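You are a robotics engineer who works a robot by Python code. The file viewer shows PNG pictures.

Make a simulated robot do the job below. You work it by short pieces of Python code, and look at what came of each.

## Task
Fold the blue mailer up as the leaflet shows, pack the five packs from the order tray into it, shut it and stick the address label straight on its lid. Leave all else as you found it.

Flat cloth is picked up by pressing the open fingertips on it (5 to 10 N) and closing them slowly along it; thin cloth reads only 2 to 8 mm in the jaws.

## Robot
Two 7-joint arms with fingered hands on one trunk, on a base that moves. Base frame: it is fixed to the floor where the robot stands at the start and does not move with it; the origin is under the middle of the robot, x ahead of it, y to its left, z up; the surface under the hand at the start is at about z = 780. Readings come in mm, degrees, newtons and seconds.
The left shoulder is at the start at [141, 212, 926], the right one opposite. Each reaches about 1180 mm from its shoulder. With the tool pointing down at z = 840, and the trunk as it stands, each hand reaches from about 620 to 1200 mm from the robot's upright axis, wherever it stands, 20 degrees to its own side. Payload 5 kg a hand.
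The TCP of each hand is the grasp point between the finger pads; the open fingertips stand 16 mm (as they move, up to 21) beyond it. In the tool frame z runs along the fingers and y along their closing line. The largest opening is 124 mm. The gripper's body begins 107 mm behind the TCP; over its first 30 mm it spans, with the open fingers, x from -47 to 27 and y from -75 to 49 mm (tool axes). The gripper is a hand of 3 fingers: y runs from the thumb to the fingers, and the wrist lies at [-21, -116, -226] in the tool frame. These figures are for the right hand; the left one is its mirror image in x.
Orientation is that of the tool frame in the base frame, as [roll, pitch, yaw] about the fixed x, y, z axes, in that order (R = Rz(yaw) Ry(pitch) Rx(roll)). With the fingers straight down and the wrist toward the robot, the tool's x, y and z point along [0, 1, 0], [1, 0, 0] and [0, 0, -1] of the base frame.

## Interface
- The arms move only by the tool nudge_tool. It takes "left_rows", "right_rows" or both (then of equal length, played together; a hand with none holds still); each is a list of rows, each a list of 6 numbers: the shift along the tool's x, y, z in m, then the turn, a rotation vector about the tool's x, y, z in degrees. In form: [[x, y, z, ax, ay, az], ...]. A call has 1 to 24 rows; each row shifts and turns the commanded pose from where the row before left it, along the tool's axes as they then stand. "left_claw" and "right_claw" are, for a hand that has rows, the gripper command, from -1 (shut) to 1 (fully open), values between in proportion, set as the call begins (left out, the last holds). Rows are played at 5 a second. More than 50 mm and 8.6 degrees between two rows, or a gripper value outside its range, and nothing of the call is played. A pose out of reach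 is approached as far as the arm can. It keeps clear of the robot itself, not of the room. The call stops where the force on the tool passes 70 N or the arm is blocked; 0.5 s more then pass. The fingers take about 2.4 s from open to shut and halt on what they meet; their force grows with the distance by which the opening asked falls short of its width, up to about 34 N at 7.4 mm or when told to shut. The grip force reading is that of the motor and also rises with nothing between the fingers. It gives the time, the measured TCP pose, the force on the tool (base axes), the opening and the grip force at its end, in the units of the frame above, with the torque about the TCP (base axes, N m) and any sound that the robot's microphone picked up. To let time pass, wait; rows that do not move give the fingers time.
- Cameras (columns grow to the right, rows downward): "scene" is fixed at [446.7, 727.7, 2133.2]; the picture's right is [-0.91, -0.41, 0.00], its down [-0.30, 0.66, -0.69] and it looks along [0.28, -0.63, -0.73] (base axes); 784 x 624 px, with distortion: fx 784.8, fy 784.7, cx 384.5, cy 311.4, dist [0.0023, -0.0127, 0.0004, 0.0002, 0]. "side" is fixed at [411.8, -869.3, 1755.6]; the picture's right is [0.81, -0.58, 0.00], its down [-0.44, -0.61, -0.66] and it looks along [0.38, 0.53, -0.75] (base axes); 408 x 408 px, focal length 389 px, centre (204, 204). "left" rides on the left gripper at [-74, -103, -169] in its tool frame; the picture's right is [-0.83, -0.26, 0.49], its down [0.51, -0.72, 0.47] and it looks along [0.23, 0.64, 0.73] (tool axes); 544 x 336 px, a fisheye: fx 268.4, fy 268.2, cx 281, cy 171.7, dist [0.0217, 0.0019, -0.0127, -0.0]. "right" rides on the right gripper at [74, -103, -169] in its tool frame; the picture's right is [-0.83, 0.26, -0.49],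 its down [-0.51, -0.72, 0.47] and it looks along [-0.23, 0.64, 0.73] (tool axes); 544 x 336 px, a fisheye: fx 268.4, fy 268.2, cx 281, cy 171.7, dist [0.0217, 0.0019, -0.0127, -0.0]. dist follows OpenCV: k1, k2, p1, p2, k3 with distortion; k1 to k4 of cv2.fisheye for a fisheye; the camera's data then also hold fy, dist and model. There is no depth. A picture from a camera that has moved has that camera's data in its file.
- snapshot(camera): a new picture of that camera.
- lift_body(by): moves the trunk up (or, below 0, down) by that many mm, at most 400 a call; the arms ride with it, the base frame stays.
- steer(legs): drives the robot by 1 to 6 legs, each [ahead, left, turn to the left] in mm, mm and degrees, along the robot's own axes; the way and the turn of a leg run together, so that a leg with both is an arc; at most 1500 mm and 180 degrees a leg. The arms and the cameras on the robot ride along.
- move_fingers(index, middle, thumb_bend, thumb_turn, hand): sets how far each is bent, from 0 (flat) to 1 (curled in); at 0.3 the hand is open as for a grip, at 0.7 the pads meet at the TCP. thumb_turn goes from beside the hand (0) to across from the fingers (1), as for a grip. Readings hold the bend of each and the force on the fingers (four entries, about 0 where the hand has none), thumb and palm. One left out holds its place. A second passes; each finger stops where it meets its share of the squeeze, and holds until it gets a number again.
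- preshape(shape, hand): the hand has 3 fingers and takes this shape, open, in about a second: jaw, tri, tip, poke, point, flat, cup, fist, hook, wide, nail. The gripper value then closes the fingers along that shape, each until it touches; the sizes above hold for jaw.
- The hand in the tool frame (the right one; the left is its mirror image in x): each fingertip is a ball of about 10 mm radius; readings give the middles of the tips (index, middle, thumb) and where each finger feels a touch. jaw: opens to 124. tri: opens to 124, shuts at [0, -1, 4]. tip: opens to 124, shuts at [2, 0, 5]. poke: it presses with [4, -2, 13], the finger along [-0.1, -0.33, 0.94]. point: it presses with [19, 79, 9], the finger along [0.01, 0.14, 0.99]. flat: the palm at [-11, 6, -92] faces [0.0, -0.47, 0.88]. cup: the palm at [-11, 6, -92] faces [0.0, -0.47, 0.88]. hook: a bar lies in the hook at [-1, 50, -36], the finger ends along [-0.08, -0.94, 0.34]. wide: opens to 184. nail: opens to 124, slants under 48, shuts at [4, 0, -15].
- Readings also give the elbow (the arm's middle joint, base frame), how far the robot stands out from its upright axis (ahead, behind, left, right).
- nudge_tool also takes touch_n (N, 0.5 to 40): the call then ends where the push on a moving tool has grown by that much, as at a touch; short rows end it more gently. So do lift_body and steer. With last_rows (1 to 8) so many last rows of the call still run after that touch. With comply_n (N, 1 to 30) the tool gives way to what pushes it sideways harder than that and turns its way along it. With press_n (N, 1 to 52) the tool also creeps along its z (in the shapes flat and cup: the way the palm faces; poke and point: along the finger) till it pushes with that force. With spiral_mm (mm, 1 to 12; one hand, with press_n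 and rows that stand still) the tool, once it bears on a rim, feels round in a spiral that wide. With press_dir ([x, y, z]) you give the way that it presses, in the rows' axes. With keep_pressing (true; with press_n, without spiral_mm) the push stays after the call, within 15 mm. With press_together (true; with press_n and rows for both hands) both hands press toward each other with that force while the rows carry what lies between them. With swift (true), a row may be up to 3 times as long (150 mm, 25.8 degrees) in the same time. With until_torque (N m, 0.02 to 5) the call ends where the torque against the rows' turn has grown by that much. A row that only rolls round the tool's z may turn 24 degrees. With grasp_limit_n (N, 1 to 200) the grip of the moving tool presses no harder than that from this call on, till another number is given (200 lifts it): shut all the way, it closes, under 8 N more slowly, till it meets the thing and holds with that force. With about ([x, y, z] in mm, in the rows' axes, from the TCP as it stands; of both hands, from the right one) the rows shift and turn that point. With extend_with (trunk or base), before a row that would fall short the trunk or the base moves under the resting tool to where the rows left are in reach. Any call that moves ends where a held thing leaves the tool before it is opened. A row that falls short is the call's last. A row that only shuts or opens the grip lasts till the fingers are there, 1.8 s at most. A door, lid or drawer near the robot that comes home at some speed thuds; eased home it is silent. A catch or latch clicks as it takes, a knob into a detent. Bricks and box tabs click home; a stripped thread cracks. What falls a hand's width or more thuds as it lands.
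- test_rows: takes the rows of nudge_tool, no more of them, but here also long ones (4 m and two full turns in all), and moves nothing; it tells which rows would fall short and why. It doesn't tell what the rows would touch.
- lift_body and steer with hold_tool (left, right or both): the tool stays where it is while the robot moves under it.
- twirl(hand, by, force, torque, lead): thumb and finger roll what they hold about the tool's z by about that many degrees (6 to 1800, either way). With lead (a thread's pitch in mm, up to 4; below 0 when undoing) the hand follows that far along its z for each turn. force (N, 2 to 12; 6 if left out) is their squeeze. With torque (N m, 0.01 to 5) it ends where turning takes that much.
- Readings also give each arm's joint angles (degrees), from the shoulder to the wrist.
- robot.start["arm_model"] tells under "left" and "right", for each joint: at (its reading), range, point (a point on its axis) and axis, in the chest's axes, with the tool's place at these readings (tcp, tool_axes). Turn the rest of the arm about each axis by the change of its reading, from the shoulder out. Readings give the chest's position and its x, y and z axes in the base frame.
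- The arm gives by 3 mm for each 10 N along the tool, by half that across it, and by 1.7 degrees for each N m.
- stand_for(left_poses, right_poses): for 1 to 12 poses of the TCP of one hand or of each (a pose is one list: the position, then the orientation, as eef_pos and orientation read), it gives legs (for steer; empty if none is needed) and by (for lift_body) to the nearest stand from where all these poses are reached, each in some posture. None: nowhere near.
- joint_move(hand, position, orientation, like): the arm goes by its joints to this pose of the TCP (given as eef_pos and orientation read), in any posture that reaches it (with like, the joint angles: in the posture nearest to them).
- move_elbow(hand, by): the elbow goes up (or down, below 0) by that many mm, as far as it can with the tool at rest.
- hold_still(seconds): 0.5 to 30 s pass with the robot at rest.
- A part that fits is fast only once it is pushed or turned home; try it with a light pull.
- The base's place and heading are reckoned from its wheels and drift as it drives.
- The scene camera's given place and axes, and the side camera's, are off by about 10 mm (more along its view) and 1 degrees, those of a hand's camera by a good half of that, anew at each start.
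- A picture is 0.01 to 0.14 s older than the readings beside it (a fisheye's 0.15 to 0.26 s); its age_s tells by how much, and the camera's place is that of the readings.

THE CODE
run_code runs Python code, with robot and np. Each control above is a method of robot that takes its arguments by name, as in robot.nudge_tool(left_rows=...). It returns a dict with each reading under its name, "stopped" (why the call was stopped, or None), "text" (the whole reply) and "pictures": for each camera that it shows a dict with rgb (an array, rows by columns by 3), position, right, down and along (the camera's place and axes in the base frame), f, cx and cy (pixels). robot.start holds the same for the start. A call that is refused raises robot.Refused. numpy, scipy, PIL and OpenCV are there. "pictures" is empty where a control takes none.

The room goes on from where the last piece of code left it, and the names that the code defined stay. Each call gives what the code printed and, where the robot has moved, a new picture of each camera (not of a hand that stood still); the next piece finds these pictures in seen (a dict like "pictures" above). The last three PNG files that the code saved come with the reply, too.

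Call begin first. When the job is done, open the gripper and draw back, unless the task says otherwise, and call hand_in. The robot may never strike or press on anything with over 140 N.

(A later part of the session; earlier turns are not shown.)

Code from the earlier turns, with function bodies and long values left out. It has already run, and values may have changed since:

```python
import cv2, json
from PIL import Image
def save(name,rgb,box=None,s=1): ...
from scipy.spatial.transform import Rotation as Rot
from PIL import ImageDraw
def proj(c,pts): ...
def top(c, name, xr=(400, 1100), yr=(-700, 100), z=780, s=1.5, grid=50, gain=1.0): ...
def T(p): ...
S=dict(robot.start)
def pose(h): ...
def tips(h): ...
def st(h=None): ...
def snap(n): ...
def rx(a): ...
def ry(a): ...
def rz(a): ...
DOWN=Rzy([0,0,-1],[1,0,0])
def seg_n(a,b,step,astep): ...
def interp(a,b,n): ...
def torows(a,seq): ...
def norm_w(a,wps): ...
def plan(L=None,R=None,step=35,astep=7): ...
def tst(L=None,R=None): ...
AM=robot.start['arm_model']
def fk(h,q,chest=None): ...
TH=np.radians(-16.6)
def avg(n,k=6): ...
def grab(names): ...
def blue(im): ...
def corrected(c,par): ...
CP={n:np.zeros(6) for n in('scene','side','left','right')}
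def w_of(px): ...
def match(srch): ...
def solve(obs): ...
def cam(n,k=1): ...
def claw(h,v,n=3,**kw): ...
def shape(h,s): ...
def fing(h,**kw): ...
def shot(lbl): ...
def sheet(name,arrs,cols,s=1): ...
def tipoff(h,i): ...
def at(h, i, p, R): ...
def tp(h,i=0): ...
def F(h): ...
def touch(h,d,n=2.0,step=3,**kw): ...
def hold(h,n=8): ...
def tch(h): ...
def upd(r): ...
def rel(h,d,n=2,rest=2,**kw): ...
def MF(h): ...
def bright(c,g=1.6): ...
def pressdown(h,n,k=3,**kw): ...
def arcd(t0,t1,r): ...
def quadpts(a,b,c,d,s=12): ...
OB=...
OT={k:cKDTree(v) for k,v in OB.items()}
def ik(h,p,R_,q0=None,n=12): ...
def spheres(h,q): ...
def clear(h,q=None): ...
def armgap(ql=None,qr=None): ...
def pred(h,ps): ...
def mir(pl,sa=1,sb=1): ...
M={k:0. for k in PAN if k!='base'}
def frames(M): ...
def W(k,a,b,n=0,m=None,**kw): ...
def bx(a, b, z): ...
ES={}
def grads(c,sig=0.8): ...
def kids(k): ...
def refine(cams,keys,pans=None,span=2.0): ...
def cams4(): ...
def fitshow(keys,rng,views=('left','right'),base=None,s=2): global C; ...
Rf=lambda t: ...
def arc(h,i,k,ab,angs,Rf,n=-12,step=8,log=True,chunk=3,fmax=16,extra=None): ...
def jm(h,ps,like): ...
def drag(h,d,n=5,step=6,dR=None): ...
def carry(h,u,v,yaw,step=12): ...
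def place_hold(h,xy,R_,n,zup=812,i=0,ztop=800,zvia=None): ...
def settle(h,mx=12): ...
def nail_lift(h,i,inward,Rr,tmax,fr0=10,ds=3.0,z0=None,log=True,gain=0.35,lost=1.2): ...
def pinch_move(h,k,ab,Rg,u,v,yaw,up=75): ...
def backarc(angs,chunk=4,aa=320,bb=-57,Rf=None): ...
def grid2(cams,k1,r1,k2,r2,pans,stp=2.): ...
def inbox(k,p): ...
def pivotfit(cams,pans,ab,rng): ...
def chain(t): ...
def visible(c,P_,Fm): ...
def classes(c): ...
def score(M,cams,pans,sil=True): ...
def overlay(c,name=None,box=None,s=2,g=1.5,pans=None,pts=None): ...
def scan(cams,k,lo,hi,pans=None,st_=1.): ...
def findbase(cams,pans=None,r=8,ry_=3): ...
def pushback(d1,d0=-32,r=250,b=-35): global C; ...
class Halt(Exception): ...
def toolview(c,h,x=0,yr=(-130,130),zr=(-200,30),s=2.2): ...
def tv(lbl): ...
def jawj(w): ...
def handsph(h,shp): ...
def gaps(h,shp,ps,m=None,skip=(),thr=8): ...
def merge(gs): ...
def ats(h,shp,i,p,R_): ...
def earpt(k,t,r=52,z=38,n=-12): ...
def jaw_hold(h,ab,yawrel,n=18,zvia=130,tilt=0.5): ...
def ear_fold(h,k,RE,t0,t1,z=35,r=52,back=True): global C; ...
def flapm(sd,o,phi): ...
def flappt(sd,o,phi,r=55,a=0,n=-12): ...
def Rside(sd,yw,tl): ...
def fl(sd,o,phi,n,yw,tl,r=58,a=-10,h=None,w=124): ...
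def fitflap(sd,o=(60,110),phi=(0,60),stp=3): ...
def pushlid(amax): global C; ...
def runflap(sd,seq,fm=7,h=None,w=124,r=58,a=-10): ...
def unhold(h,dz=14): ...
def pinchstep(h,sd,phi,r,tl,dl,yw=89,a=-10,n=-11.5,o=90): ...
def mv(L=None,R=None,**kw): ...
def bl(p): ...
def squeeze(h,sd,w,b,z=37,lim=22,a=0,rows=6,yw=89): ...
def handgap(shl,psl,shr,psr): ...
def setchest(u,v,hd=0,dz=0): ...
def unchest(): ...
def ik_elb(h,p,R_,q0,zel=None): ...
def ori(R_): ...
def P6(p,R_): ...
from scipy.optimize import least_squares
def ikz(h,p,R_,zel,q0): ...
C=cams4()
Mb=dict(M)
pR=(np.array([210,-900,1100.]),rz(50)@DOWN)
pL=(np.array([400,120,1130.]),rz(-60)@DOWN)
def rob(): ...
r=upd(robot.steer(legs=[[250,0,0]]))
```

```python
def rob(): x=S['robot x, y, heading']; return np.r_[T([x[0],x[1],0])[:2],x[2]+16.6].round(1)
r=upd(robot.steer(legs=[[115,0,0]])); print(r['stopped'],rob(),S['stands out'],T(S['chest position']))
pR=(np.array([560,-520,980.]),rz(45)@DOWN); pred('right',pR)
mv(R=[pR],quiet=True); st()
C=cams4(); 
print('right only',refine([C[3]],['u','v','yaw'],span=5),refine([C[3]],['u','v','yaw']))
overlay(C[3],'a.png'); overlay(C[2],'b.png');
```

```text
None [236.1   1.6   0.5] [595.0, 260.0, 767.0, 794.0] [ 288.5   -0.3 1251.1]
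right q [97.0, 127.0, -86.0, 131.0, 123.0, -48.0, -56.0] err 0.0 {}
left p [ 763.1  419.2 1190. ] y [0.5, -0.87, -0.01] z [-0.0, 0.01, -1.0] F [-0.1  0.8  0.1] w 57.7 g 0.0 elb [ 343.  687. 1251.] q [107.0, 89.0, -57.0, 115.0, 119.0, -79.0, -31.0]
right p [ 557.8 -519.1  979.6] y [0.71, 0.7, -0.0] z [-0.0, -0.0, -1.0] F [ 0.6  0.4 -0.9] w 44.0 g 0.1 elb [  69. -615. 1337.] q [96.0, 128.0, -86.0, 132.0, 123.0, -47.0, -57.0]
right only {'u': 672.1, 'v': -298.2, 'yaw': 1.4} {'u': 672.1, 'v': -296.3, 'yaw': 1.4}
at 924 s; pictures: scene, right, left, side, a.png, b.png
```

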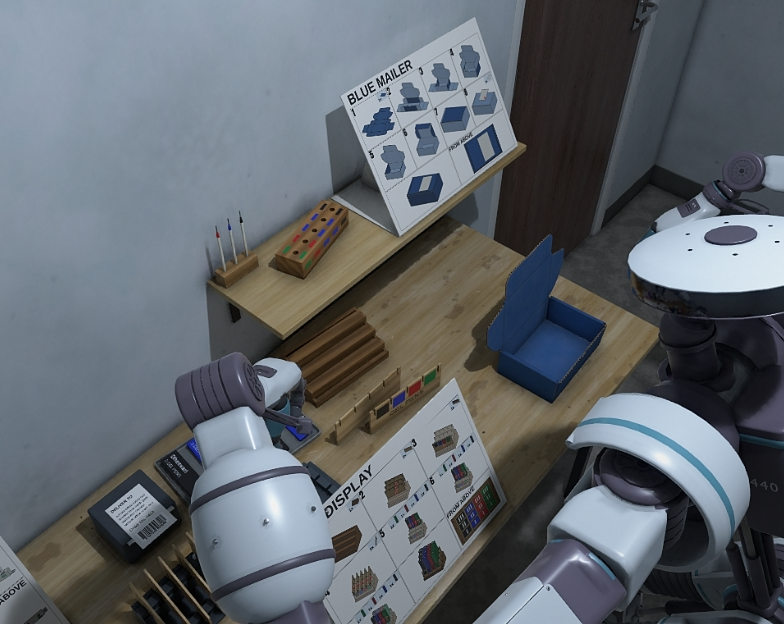

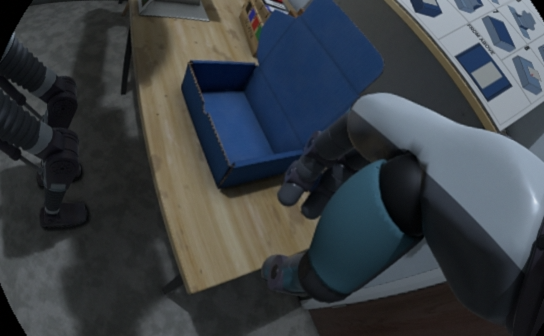

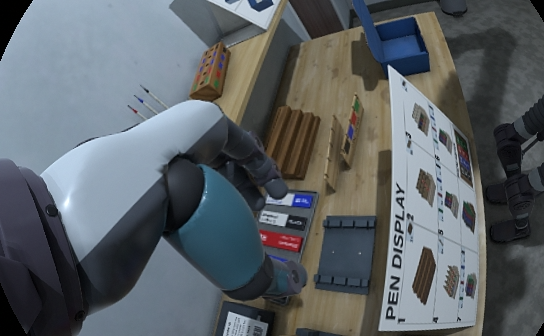

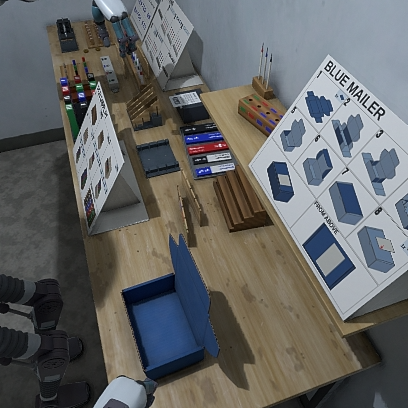

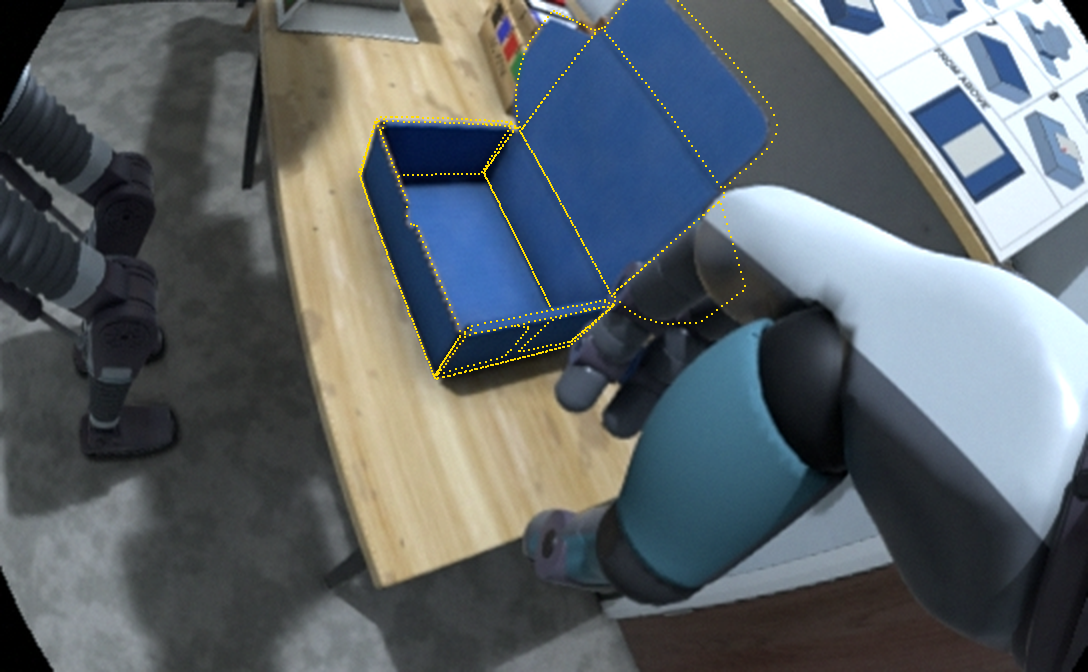

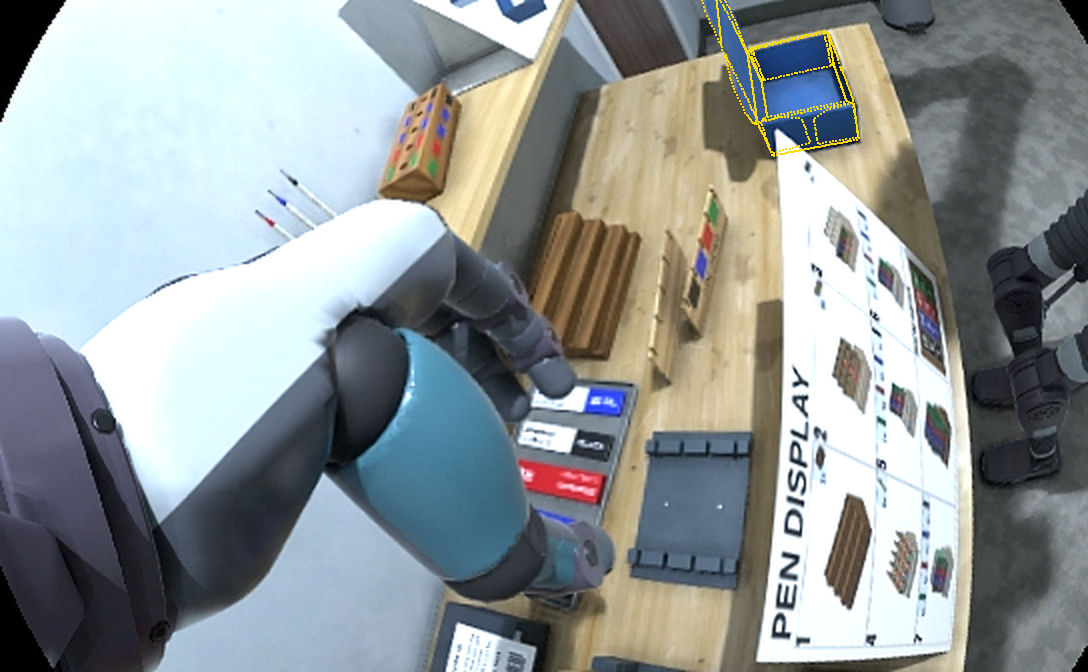

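```python
DR=dict(c=np.array([677.3,-286.9,0]),d=np.array([-5.2,-9.6,0]),yaw=-0.3)
def cam(n,k=1):
    c=avg(n,k) if k>1 else snap(n); c=corrected(c,CP[n])
    if n in('scene','side'):
        Rd=rz(DR['yaw']); c['position']=DR['c']+DR['d']+Rd@(c['position']-DR['c'])
        for a in('right','down','along'): c[a]=Rd@c[a]
    return c
from scipy.spatial import cKDTree
for k in OB:
    OB[k]=OB[k]+[-5,-9,0]
OT.update({k:cKDTree(v) for k,v in OB.items()})
def chk(h,wps,q=None,n=8,skip=('table',)):
    q=np.array(S[h+'_joint angles'] if q is None else q,float); cur=fk(h,q)[:2]
    for w in wps:
        if not isinstance(w,tuple): w=(np.array(w,float),cur[1])
        worst={}; em=0
        for ps in interp(cur,w,n):
            q,e=ik(h,*ps,q0=q,n=2); em=max(em,e)
            for k,x in clear(h,q).items():
                if k not in skip and (k not in worst or x[0]<worst[k][0]): worst[k]=x
        cur=w; print(np.round(w[0]).tolist(),'q',q.round().astype(int).tolist(),'elb',fk(h,q)[2][3].round().tolist(),'e%.0f'%em,worst)
    return q
RP=rz(-96)@DOWN
chk('left',[(np.array([940,440,1080.]),rz(-80)@DOWN),(np.array([980,440,930.]),RP),[1030,440,800],[1010,215,800],[1010,215,850],[960,300,900],[880,300,1120]]);
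```

```text
[940.0, 440.0, 1080.0] q [103, 67, -62, 85, 116, -87, -61] elb [518.0, 640.0, 1203.0] e0 {}
[980.0, 440.0, 930.0] q [96, 57, -66, 71, 114, -89, -85] elb [573.0, 599.0, 1150.0] e0 {'wall': (57, 'fore')}
[1030.0, 440.0, 800.0] q [91, 47, -68, 52, 112, -85, -98] elb [627.0, 538.0, 1100.0] e0 {'penleaf': (7, 'fore'), 'wall': (7, 'fore')}
[1010.0, 215.0, 800.0] q [90, 42, -71, 74, 106, -72, -75] elb [643.0, 511.0, 1078.0] e0 {'penleaf': (-28, 'fore'), 'wall': (9, 'fore'), 'shelf': (37, 'fore'), 'stairs': (31, 'hand')}
[1010.0, 215.0, 850.0] q [93, 44, -70, 77, 107, -74, -71] elb [644.0, 519.0, 1099.0] e0 {'penleaf': (-26, 'fore'), 'shelf': (21, 'hand'), 'stairs': (35, 'hand'), 'wall': (26, 'fore')}
[960.0, 300.0, 900.0] q [93, 55, -68, 85, 111, -78, -72] elb [585.0, 584.0, 1128.0] e0 {'penleaf': (0, 'fore'), 'shelf': (27, 'hand'), 'stairs': (80, 'hand'), 'wall': (33, 'fore')}
[880.0, 300.0, 1120.0] q [105, 63, -62, 100, 119, -89, -56] elb [549.0, 623.0, 1207.0] e0 {'penleaf': (60, 'fore'), 'shelf': (4, 'hand'), 'wall': (86, 'fore')}
at 924 s; pictures: none, as the robot has not moved
```

```python
mv(L=[(np.array([900,450,1060.]),rz(-80)@DOWN)],quiet=True); st('left'); print(clear('left'))
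r=upd(robot.move_elbow(hand='left',by=130)); print(r['stopped']); st('left'); print(clear('left'))
chk('left',[(np.array([980,440,930.]),RP),[1030,440,800],[1010,215,800],[1010,215,850],[960,380,900],[880,400,1120],(np.array([850,100,1150.]),rz(-50)@DOWN),(np.array([680,-296,1120.]),rz(0)@DOWN),[680,-296,800]]);
```

```text
left p [ 899.6  449.7 1059.7] y [0.18, -0.98, -0.0] z [0.0, 0.0, -1.0] F [-0.3  0.4 -0.3] w 57.7 g 0.1 elb [ 475.  659. 1205.] q [100.0, 72.0, -62.0, 92.0, 118.0, -83.0, -62.0]
{}
None
left p [ 899.7  449.2 1059.9] y [0.18, -0.98, 0.0] z [0.0, -0.0, -1.0] F [-0.2  0.6  0.1] w 57.7 g 0.0 elb [ 470.  656. 1335.] q [154.0, 70.0, -133.0, 91.0, 138.0, -69.0, -73.0]
{}
[980.0, 440.0, 930.0] q [133, 55, -129, 71, 147, -72, -100] elb [596.0, 588.0, 1300.0] e0 {'wall': (57, 'fore')}
[1030.0, 440.0, 800.0] q [117, 44, -125, 52, 153, -71, -111] elb [664.0, 528.0, 1216.0] e0 {'wall': (7, 'fore')}
[1010.0, 215.0, 800.0] q [122, 38, -128, 74, 150, -51, -93] elb [697.0, 488.0, 1251.0] e0 {'wall': (9, 'fore'), 'shelf': (37, 'fore'), 'stairs': (31, 'hand')}
[1010.0, 215.0, 850.0] q [127, 39, -128, 77, 150, -53, -90] elb [689.0, 496.0, 1281.0] e0 {'shelf': (21, 'hand'), 'stairs': (35, 'hand'), 'wall': (26, 'fore')}
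[960.0, 380.0, 900.0] q [134, 54, -131, 80, 147, -63, -96] elb [598.0, 586.0, 1302.0] e0 {'shelf': (36, 'hand'), 'stairs': (85, 'hand'), 'wall': (33, 'fore')}
[880.0, 400.0, 1120.0] q [158, 65, -132, 93, 142, -78, -81] elb [488.0, 635.0, 1369.0] e0 {'wall': (86, 'fore'), 'shelf': (85, 'hand')}
[850.0, 100.0, 1150.0] q [170, 45, -138, 123, 113, -33, 11] elb [538.0, 534.0, 1507.0] e13 {}
[680.0, -296.0, 1120.0] q [170, -11, -108, 114, 96, -65, 121] elb [594.0, 86.0, 1601.0] e14 {}
[680.0, -296.0, 800.0] q [134, -23, -127, 109, 62, -71, 144] elb [724.0, 2.0, 1343.0] e14 {}
at 929 s; pictures: scene, left, side
```

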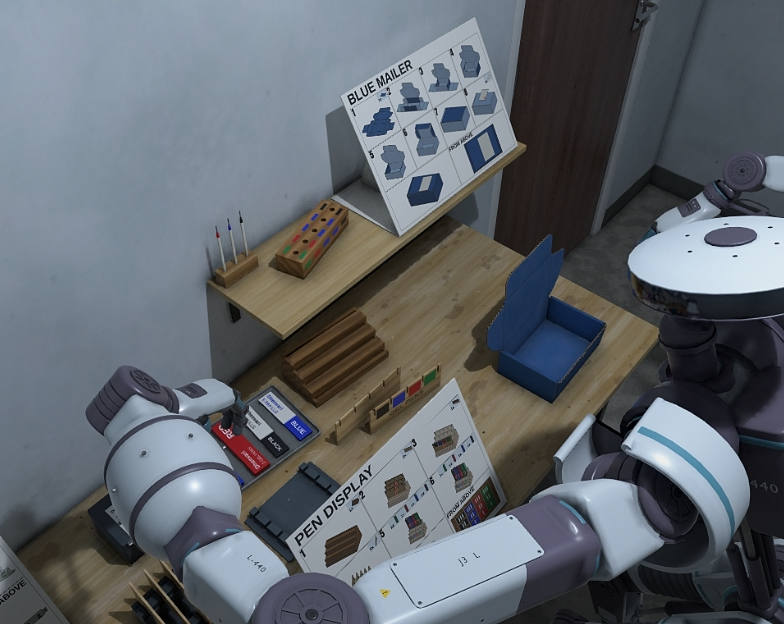

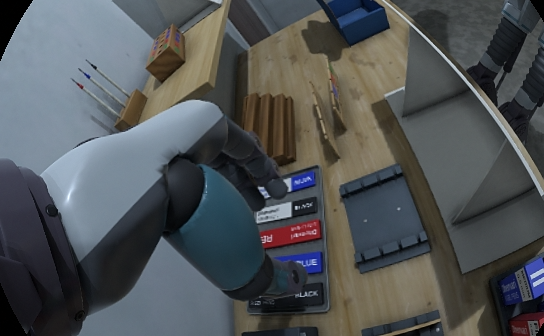

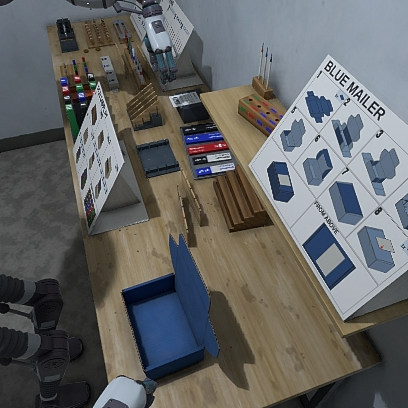

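```python
mv(L=[(np.array([1000,450,950.]),RP)],left_claw=1,quiet=True); st('left'); print(clear('left'))
c1=cam('left',3)
mv(L=[[1010,380,870]],quiet=True); st('left'); print(clear('left'))
c2=cam('left',3)
save('a.png',bright(c2,1.3),None,2)
a=top(c1,None,xr=(900,1170),yr=(150,670),z=798,s=2,gain=1.3); 
top(c1,'b.png',xr=(900,1170),yr=(150,670),z=798,s=2.5,gain=1.3); top(c2,'c.png',xr=(900,1170),yr=(150,670),z=798,s=2.5,gain=1.3);
```

```text
left p [1002.7  449.3  948.7] y [-0.1, -0.99, 0.01] z [0.0, -0.01, -1.0] F [-0.4  0.4  0.9] w 117.4 g 0.1 elb [ 603.  588. 1266.] q [125.0, 55.0, -113.0, 65.0, 139.0, -78.0, -97.0]
{'wall': (35, 'fore')}
left p [1008.5  382.   870.4] y [-0.1, -0.99, -0.0] z [0.0, -0.0, -1.0] F [ 0.2 -0.5  0.2] w 117.4 g 0.0 elb [ 627.  568. 1240.] q [119.0, 51.0, -113.0, 68.0, 139.0, -69.0, -95.0]
{'wall': (30, 'fore')}
at 933 s; pictures: scene, left, side, a.png, b.png, c.png
```

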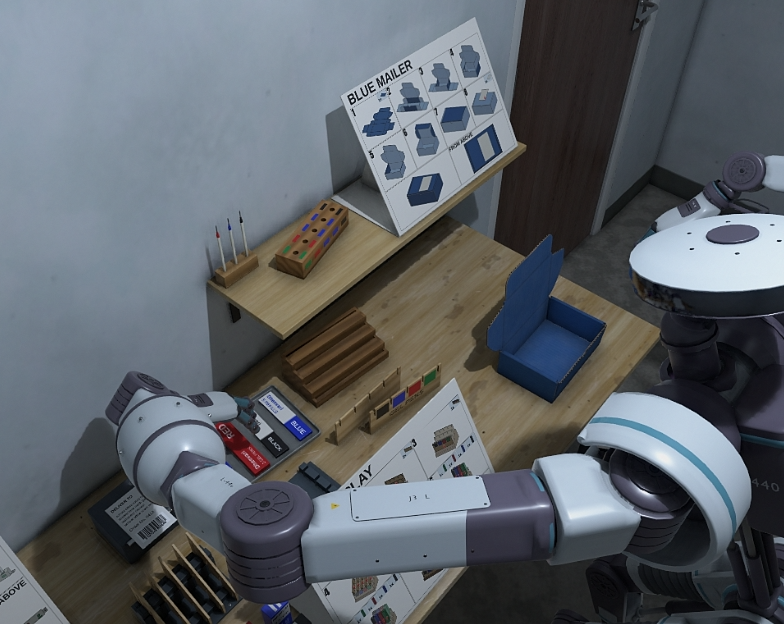

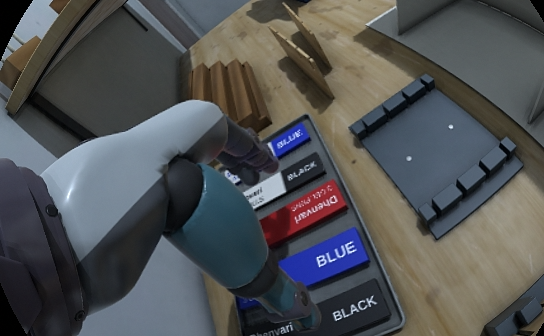

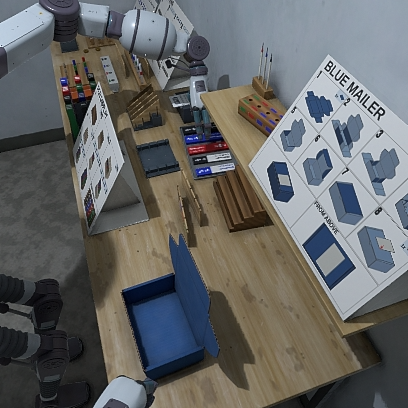

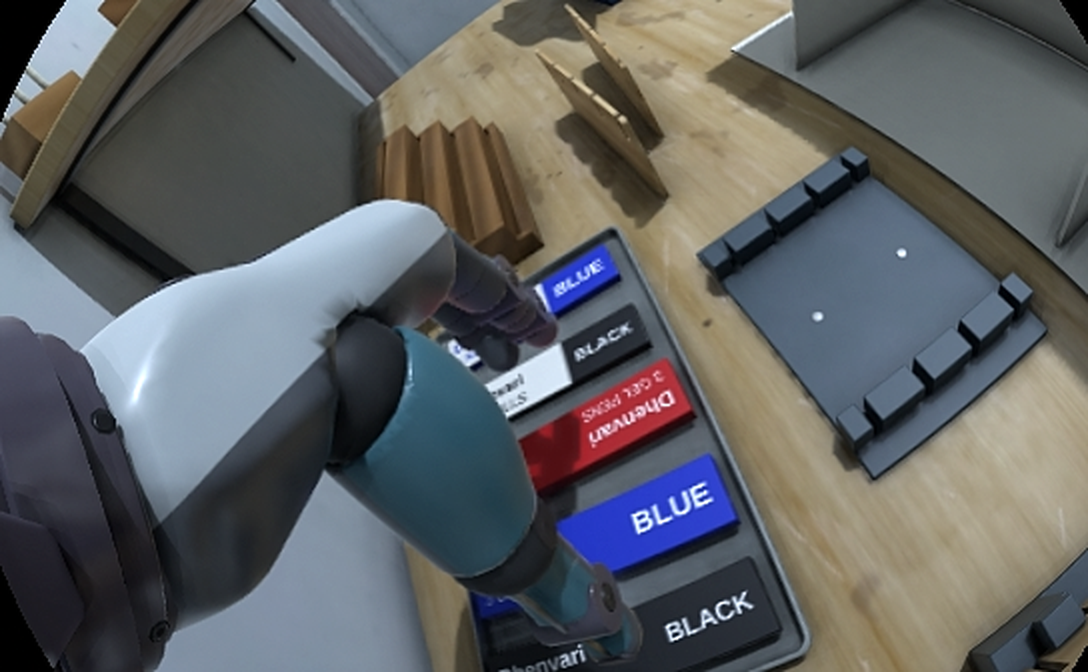

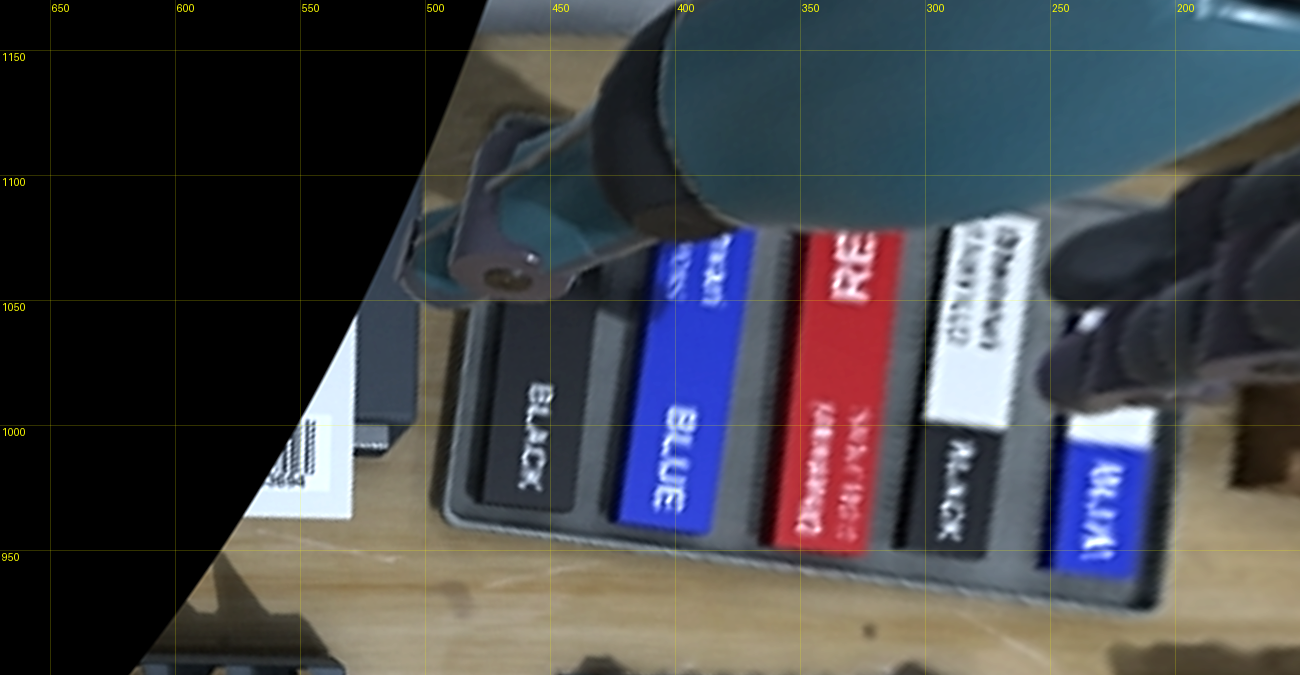

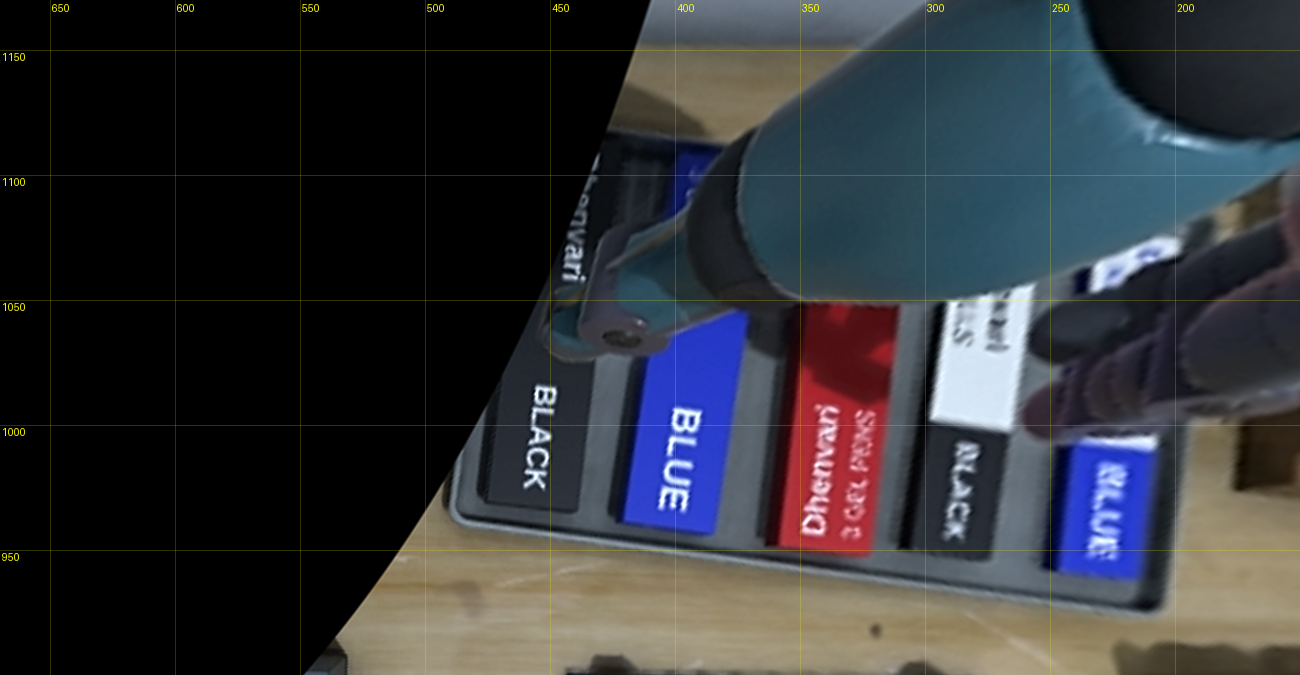

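```python
OB['wall'][:,0]=1158; OT['wall']=cKDTree(OB['wall'])
PK={'kp':dict(u=1041.5,v=449,yaw=-6.6,L=150,W=37,z=796),'bp':dict(u=1033,v=391.5,yaw=-8.6,L=150,W=37,z=796),'rp':dict(u=1024.5,v=332.5,yaw=-6.3,L=150,W=37,z=796),
    'kr':dict(u=1016,v=276,yaw=-8.3,L=138,W=32,z=793),'br':dict(u=1009,v=218,yaw=-6.5,L=138,W=32,z=793)}
def pkview(c,k,s=5,gain=1.4,h='left',z=None,half=(95,70)):
    P=PK[k]; z=z or P['z']; Rk=rz(P['yaw']); o=np.array([P['u'],P['v'],z])
    H,W_=int(2*half[0]*s),int(2*half[1]*s); vv,uu=np.mgrid[0:H,0:W_]
    pts=np.stack([half[0]-vv/s,half[1]-uu/s,0*vv],-1).reshape(-1,3)@Rk.T+o
    uv=proj(c,pts).reshape(H,W_,2).astype(np.float32)
    I=Image.fromarray(np.clip(cv2.remap(c['rgb'],uv[...,0],uv[...,1],cv2.INTER_CUBIC)*float(gain),0,255).astype(np.uint8)); D=ImageDraw.Draw(I,'RGBA')
    f=lambda a,b:((half[1]-b)*s,(half[0]-a)*s)
    D.rectangle([*f(P['L']/2,P['W']/2),*f(-P['L']/2,-P['W']/2)],outline=(255,255,0,150))
    for b in range(-60,61,10): D.line([f(-half[0],b),f(-half[0]+4,b)],fill=(255,255,0,255))
    if h:
        for t in tips(h):
            a,b,_=Rk.T@(t-o); D.ellipse([*f(a+10,b+10),*f(a-10,b-10)],outline=(0,255,0,200))
    return np.array(I)
def pkpose(k,z,da=0,db=0):
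    P=PK[k]; return (np.array([P['u'],P['v'],z])+rz(P['yaw'])@[da,db,0],rz(P['yaw']-90)@DOWN)
mv(L=[pkpose('bp',822,da=-3)],left_claw=43/62-1,grasp_limit_n=200,step=20,quiet=True); claw('left',43/62-1,5); st('left'); print(clear('left'),tips('left').round(1))
c3=cam('left',3)
sheet('a.png',[pkview(c3,'bp'),pkview(c2,'bp')],2)
```

```text
left p [1029.5  391.6  820.9] y [-0.15, -0.99, -0.0] z [-0.0, 0.0, -1.0] F [0.4 0.3 0.5] w 42.5 g 0.0 elb [ 659.  539. 1209.] q [113.0, 46.0, -112.0, 58.0, 141.0, -72.0, -103.0]
{'wall': (30, 'fore')} [[1016.   362.6  816. ]
 [1041.5  359.1  815.5]
 [1034.3  424.4  816.5]]
at 937 s; pictures: scene, left, side, a.png
```

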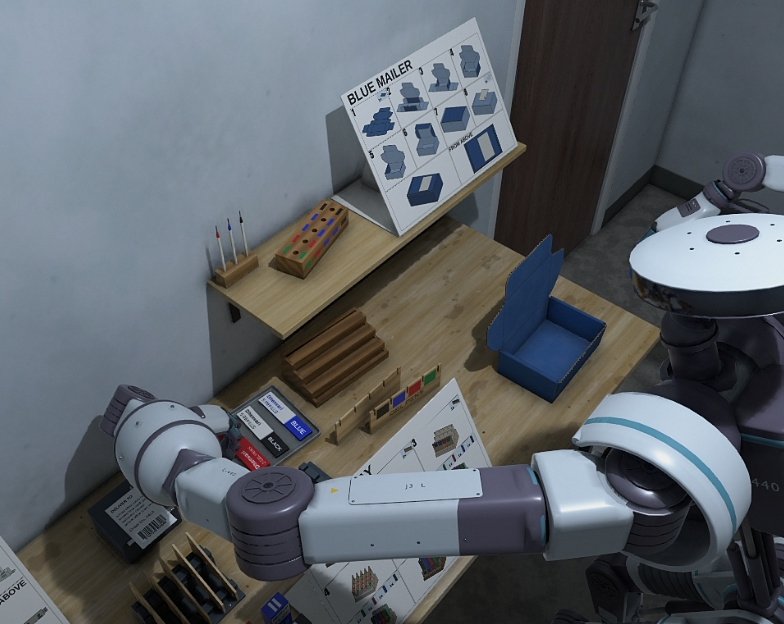

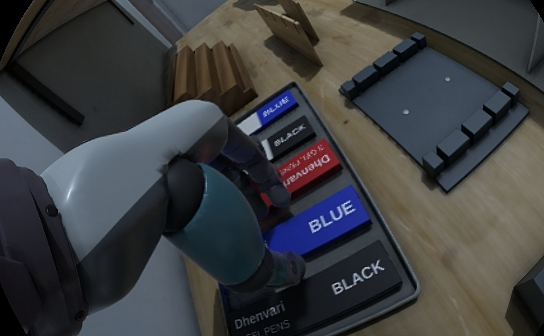

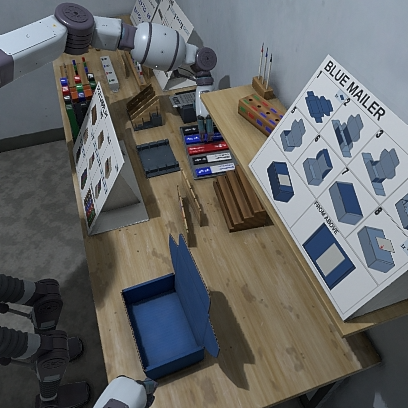

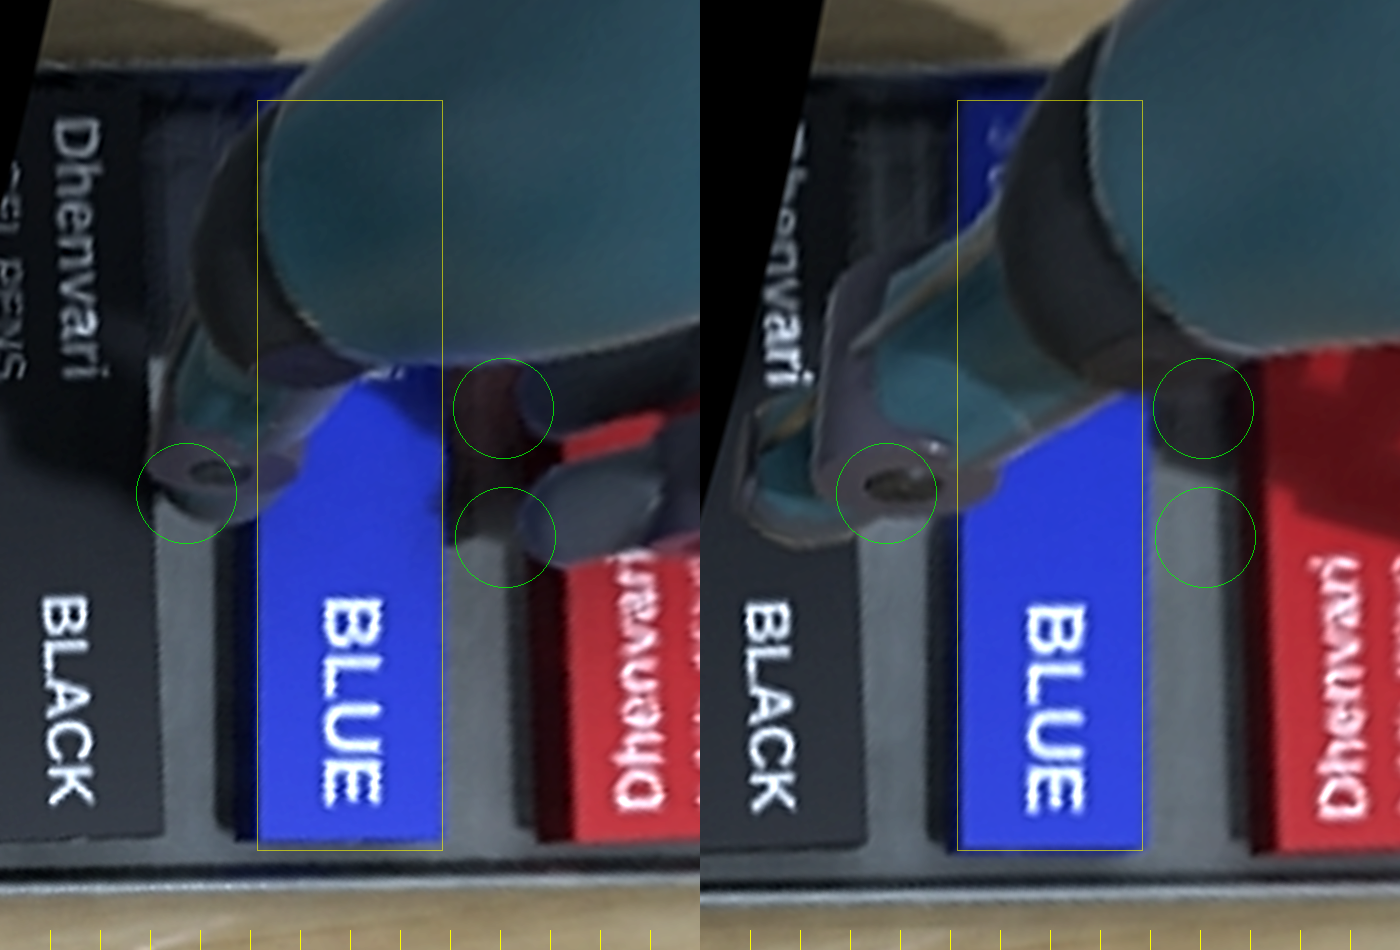

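```python
mv(L=[pkpose('bp',814,da=-3,db=-1)],left_claw=39.5/62-1,step=20,quiet=True); claw('left',39.5/62-1,4)
r=touch('left',[0,0,-22],3.5); st('left'); print(tips('left').round(1),tch('left'),S['left_finger forces'])
```

```text
>> ["stopped in row 7 (left hand): the force on the tool changed by as much as was asked; the commanded pose now lies on the row's line, as far along as the tool got"]
left p [1028.6  391.4  802.6] y [-0.15, -0.99, 0.0] z [0.0, -0.0, -1.0] F [-0.1 -0.8  0.9] w 37.7 g 0.0 elb [ 662.  535. 1194.] q [111.0, 46.0, -111.0, 56.0, 140.0, -72.0, -104.0]
STOPPED stopped in row 7 (left hand): the force on the tool changed by as much as was asked; the commanded pose now lies on the row's line, as far along as the tool got
[[1015.6  364.6  797.7]
 [1040.1  359.9  796.9]
 [1032.8  421.3  799.1]] [None, [1037.8, 345.7, 796.9], None] [0.0, 0.3, 0.0, 0.0, 0.0, 0.0]
at 941 s; pictures: scene, left, side
```

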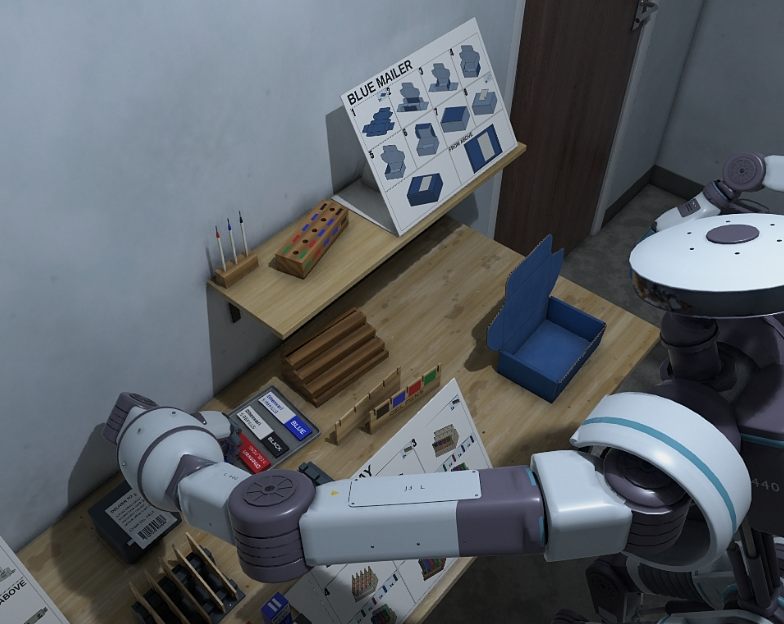

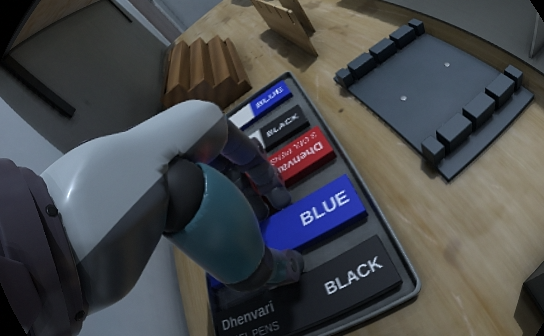

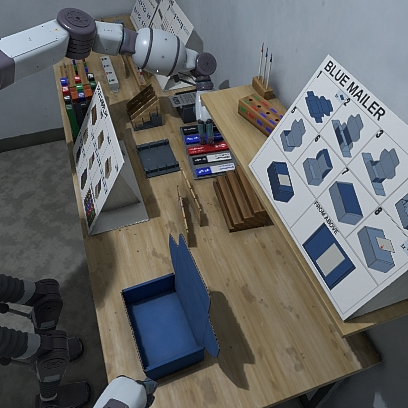

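```python
r=touch('left',[0,0.5,-7],5,step=1.5); st('left'); print(tips('left').round(1),tch('left'),S['left_finger forces'])
c3=cam('left',2); sheet('a.png',[pkview(c3,'bp')],1)
```

```text
>> ["stopped in row 4 (left hand): the force on the tool changed by as much as was asked; the commanded pose now lies on the row's line, as far along as the tool got"]
left p [1029.9  390.6  800.4] y [-0.15, -0.99, 0.0] z [0.0, -0.0, -1.0] F [-0.3  0.4 -0.4] w 38.2 g 0.0 elb [ 661.  532. 1192.] q [111.0, 46.0, -111.0, 56.0, 140.0, -72.0, -104.0]
STOPPED stopped in row 4 (left hand): the force on the tool changed by as much as was asked; the commanded pose now lies on the row's line, as far along as the tool got
[[1017.   363.8  795.5]
 [1041.4  358.4  795. ]
 [1035.4  421.3  795.8]] [None, [1038.6, 342.9, 795.6], None] [0.2, 0.4, 0.0, 0.1, 0.1, 0.0]
at 942 s; pictures: scene, side, a.png
```

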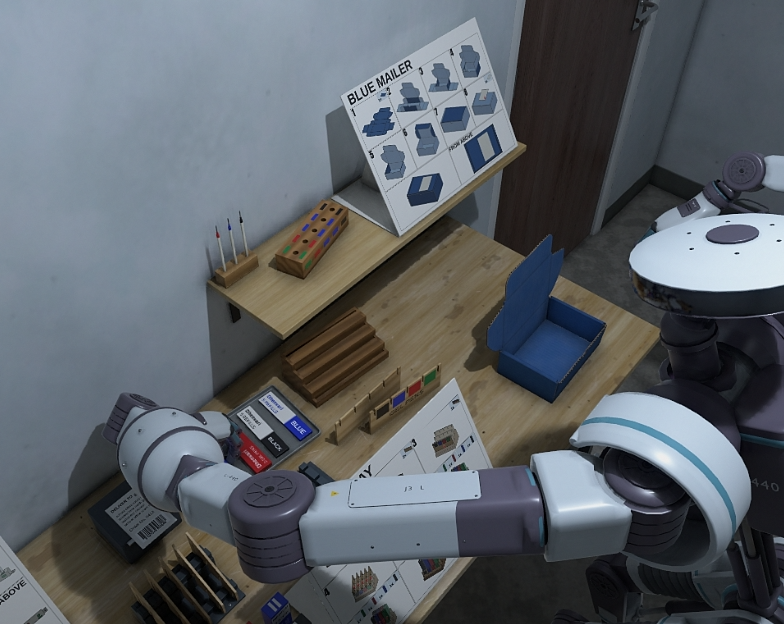

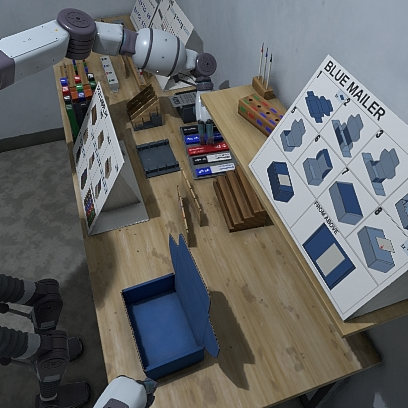

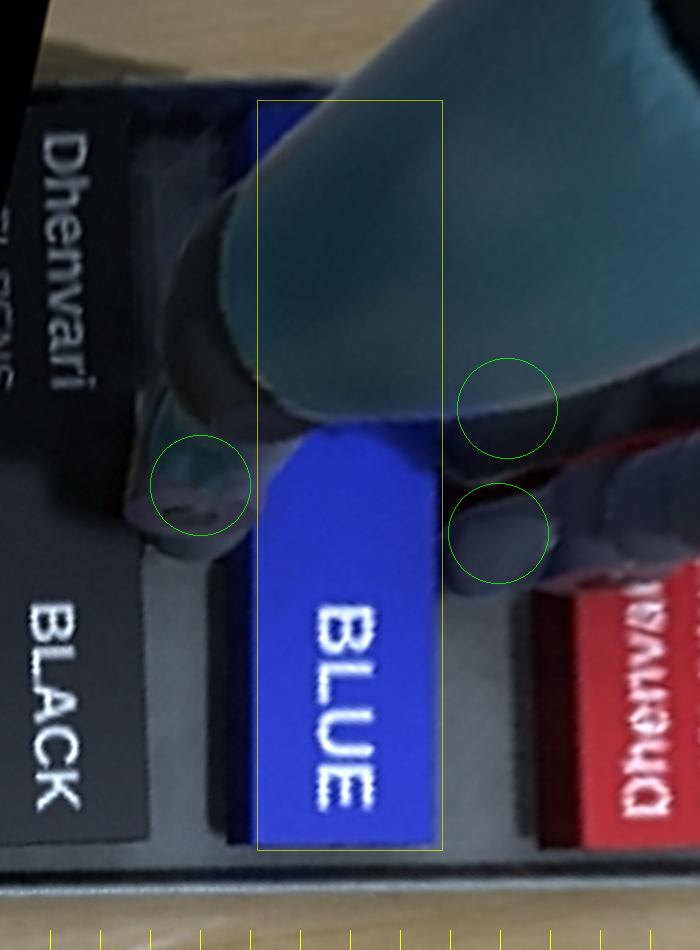

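```python
r=touch('left',[0,0,-2.5],6,step=1.2); st('left'); print(tips('left').round(1),tch('left'),S['left_finger forces'])
claw('left',-1,5,grasp_limit_n=10); st('left'); print(tips('left').round(1),tch('left'),S['left_finger forces'])
mv(L=[pose('left')[0]+[0,0,25]],step=6,quiet=True); st('left'); print(S['left_finger forces'])
```

```text
left p [1029.6  391.8  800. ] y [-0.15, -0.99, 0.01] z [0.0, -0.01, -1.0] F [-0.6  0.   4.7] w 40.4 g 0.0 elb [ 660.  530. 1189.] q [110.0, 45.0, -110.0, 56.0, 140.0, -72.0, -104.0]
[[1016.7  365.   795.1]
 [1041.   359.6  794.6]
 [1034.2  423.   796.7]] [[1012.5, 364.3, 783.6], [1038.5, 343.8, 795.8], None] [3.5, 1.4, 0.0, 0.0, 0.1, 0.0]
left p [1029.7  391.9  799.8] y [-0.15, -0.99, 0.0] z [0.0, -0.0, -1.0] F [-0.1  2.1  4.3] w 33.9 g 10.5 elb [ 660.  533. 1191.] q [111.0, 45.0, -110.0, 56.0, 140.0, -72.0, -104.0]
[[1017.3  368.3  795. ]
 [1042.2  365.3  794.8]
 [1034.   420.7  796.9]] [[1017.4, 374.9, 791.8], [1043.4, 372.1, 795.1], [1032.2, 416.3, 793.8]] [7.5, 2.8, 0.0, 0.1, 10.7, 0.0]
left p [1029.3  391.9  824. ] y [-0.15, -0.99, 0.0] z [0.0, -0.0, -1.0] F [-0.1  0.6 -1.2] w 33.7 g 9.8 elb [ 656.  538. 1201.] q [112.0, 46.0, -110.0, 58.0, 139.0, -72.0, -102.0]
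[5.0, 3.2, 0.0, 0.0, 8.3, 0.0]
at 946 s; pictures: scene, left, side
```

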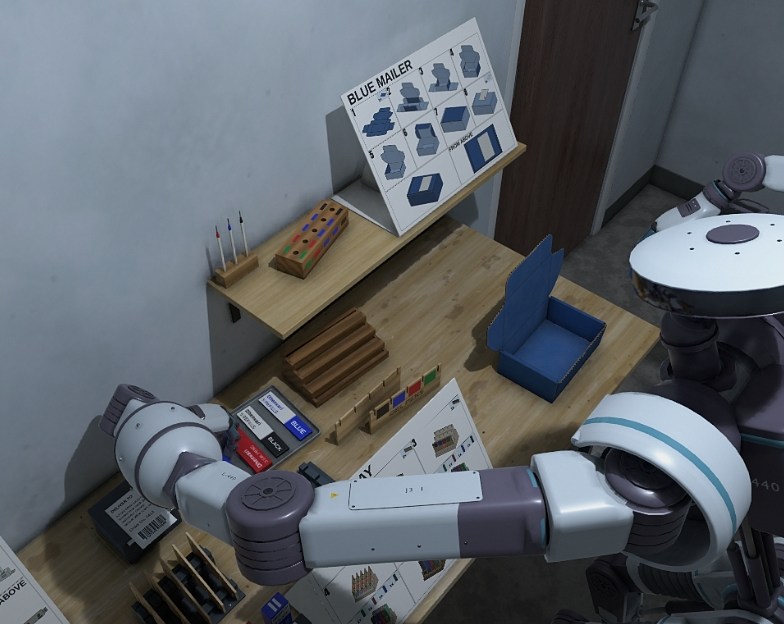

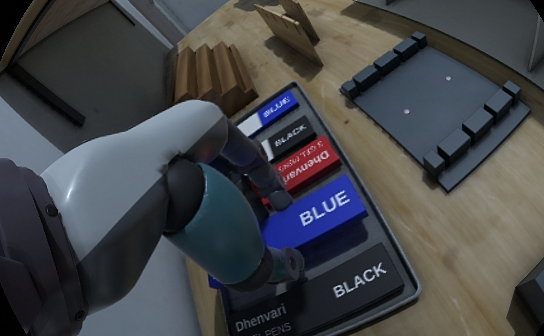

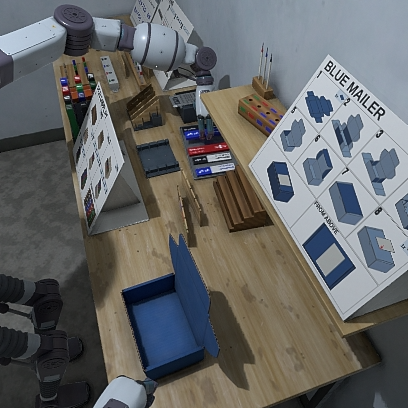

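```python
def boxpts():
    Fm=frames(M); out=[]
    for k in('lid','tuck','wL','wR','F','Bk','oL','oR'):
        out.append(ES[k][0]@Fm[k][0].T+Fm[k][1])
    return np.vstack(out)
def packclear(wps,cur=None,n=12):
    cur=cur or pose('left'); tb=cKDTree(boxpts()); loc=np.array([[x,y,z] for x in np.linspace(-78,78,7) for y in(-20,20) for z in(4,17)]+[[0,y,z] for y in(-50,50) for z in(-10,-40,-70)],float)
    for w in wps:
        if not isinstance(w,tuple): w=(np.array(w,float),cur[1])
        res={}
        for p,R_ in interp(cur,w,n):
            P_=loc@R_.T+p
            for k,t in list(OT.items())+[('box',tb)]:
                d=t.query(P_)[0].min()
                if d<70 and k!='table': res[k]=min(res.get(k,99),int(d))
        print('  pack',np.round(w[0]).tolist(),res); cur=w
def Y(y): return rz(y)@DOWN
def A_(*x): return np.array(x,float)
OUT=[(A_(990,390,890),Y(-96)),(A_(850,370,990),Y(-92)),(A_(850,0,1000),Y(-85)),(A_(760,-35,1000),Y(-80)),(A_(620,-70,990),Y(-55)),(A_(610,-200,960),Y(-15)),(A_(640,-296,920),Y(1))]
q=chk('left',OUT+[[690,-296,800]]); packclear(OUT)
```

```text
[990.0, 390.0, 890.0] q [119, 55, -111, 72, 136, -70, -93] elb [607.0, 584.0, 1243.0] e0 {'wall': (36, 'fore')}
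[850.0, 370.0, 990.0] q [132, 73, -112, 102, 129, -68, -73] elb [473.0, 660.0, 1276.0] e0 {'shelf': (87, 'hand')}
[850.0, 0.0, 1000.0] q [135, 40, -115, 114, 114, -38, -26] elb [674.0, 499.0, 1350.0] e0 {'shelf': (55, 'hand')}
[760.0, -35.0, 1000.0] q [144, 37, -123, 127, 96, -28, 4] elb [670.0, 476.0, 1407.0] e0 {'shelf': (68, 'hand')}
[620.0, -70.0, 990.0] q [137, 30, -113, 144, 49, -56, 79] elb [712.0, 428.0, 1374.0] e52 {'penleaf': (83, 'hand')}
[610.0, -200.0, 960.0] q [127, -1, -104, 136, 56, -93, 125] elb [777.0, 172.0, 1321.0] e45 {}
[640.0, -296.0, 920.0] q [122, -13, -105, 117, 60, -98, 133] elb [763.0, 73.0, 1275.0] e0 {}
[690.0, -296.0, 800.0] q [115, -13, -117, 108, 50, -89, 131] elb [765.0, 76.0, 1213.0] e0 {}
  pack [990.0, 390.0, 890.0] {'wall': 52}
  pack [850.0, 370.0, 990.0] {}
  pack [850.0, 0.0, 1000.0] {}
  pack [760.0, -35.0, 1000.0] {}
  pack [620.0, -70.0, 990.0] {'box': 67}
  pack [610.0, -200.0, 960.0] {}
  pack [640.0, -296.0, 920.0] {'box': 54}
at 946 s; pictures: none, as the robot has not moved
```

```python
OUT=[(A_(990,390,890),Y(-96)),(A_(840,360,1000),Y(-90)),(A_(825,60,1050),Y(-75)),(A_(790,-120,1100),Y(-45)),(A_(660,-296,1095),Y(-5)),(A_(660,-296,900),Y(1))]
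q=chk('left',OUT+[[690,-296,800]]); packclear(OUT)
```

```text
[990.0, 390.0, 890.0] q [119, 55, -111, 72, 136, -70, -93] elb [607.0, 584.0, 1243.0] e0 {'wall': (36, 'fore')}
[840.0, 360.0, 1000.0] q [134, 74, -112, 105, 128, -67, -70] elb [463.0, 663.0, 1277.0] e0 {'shelf': (82, 'hand')}
[825.0, 60.0, 1050.0] q [141, 50, -115, 122, 108, -41, -13] elb [611.0, 560.0, 1366.0] e0 {'shelf': (78, 'hand')}
[790.0, -120.0, 1100.0] q [152, 25, -114, 125, 76, -44, 65] elb [679.0, 387.0, 1487.0] e0 {}
[660.0, -296.0, 1095.0] q [157, -9, -102, 118, 85, -74, 123] elb [665.0, 101.0, 1540.0] e0 {}
[660.0, -296.0, 900.0] q [145, -22, -118, 115, 72, -71, 143] elb [694.0, 4.0, 1434.0] e0 {}
[690.0, -296.0, 800.0] q [132, -23, -127, 108, 61, -72, 143] elb [727.0, 2.0, 1336.0] e3 {}
  pack [990.0, 390.0, 890.0] {'wall': 52}
  pack [840.0, 360.0, 1000.0] {'penleaf': 63}
  pack [825.0, 60.0, 1050.0] {'penleaf': 54, 'shelf': 50}
  pack [790.0, -120.0, 1100.0] {'penleaf': 62, 'shelf': 51, 'box': 43}
  pack [660.0, -296.0, 1095.0] {'box': 33}
  pack [660.0, -296.0, 900.0] {'box': 41}
at 946 s; pictures: none, as the robot has not moved
```

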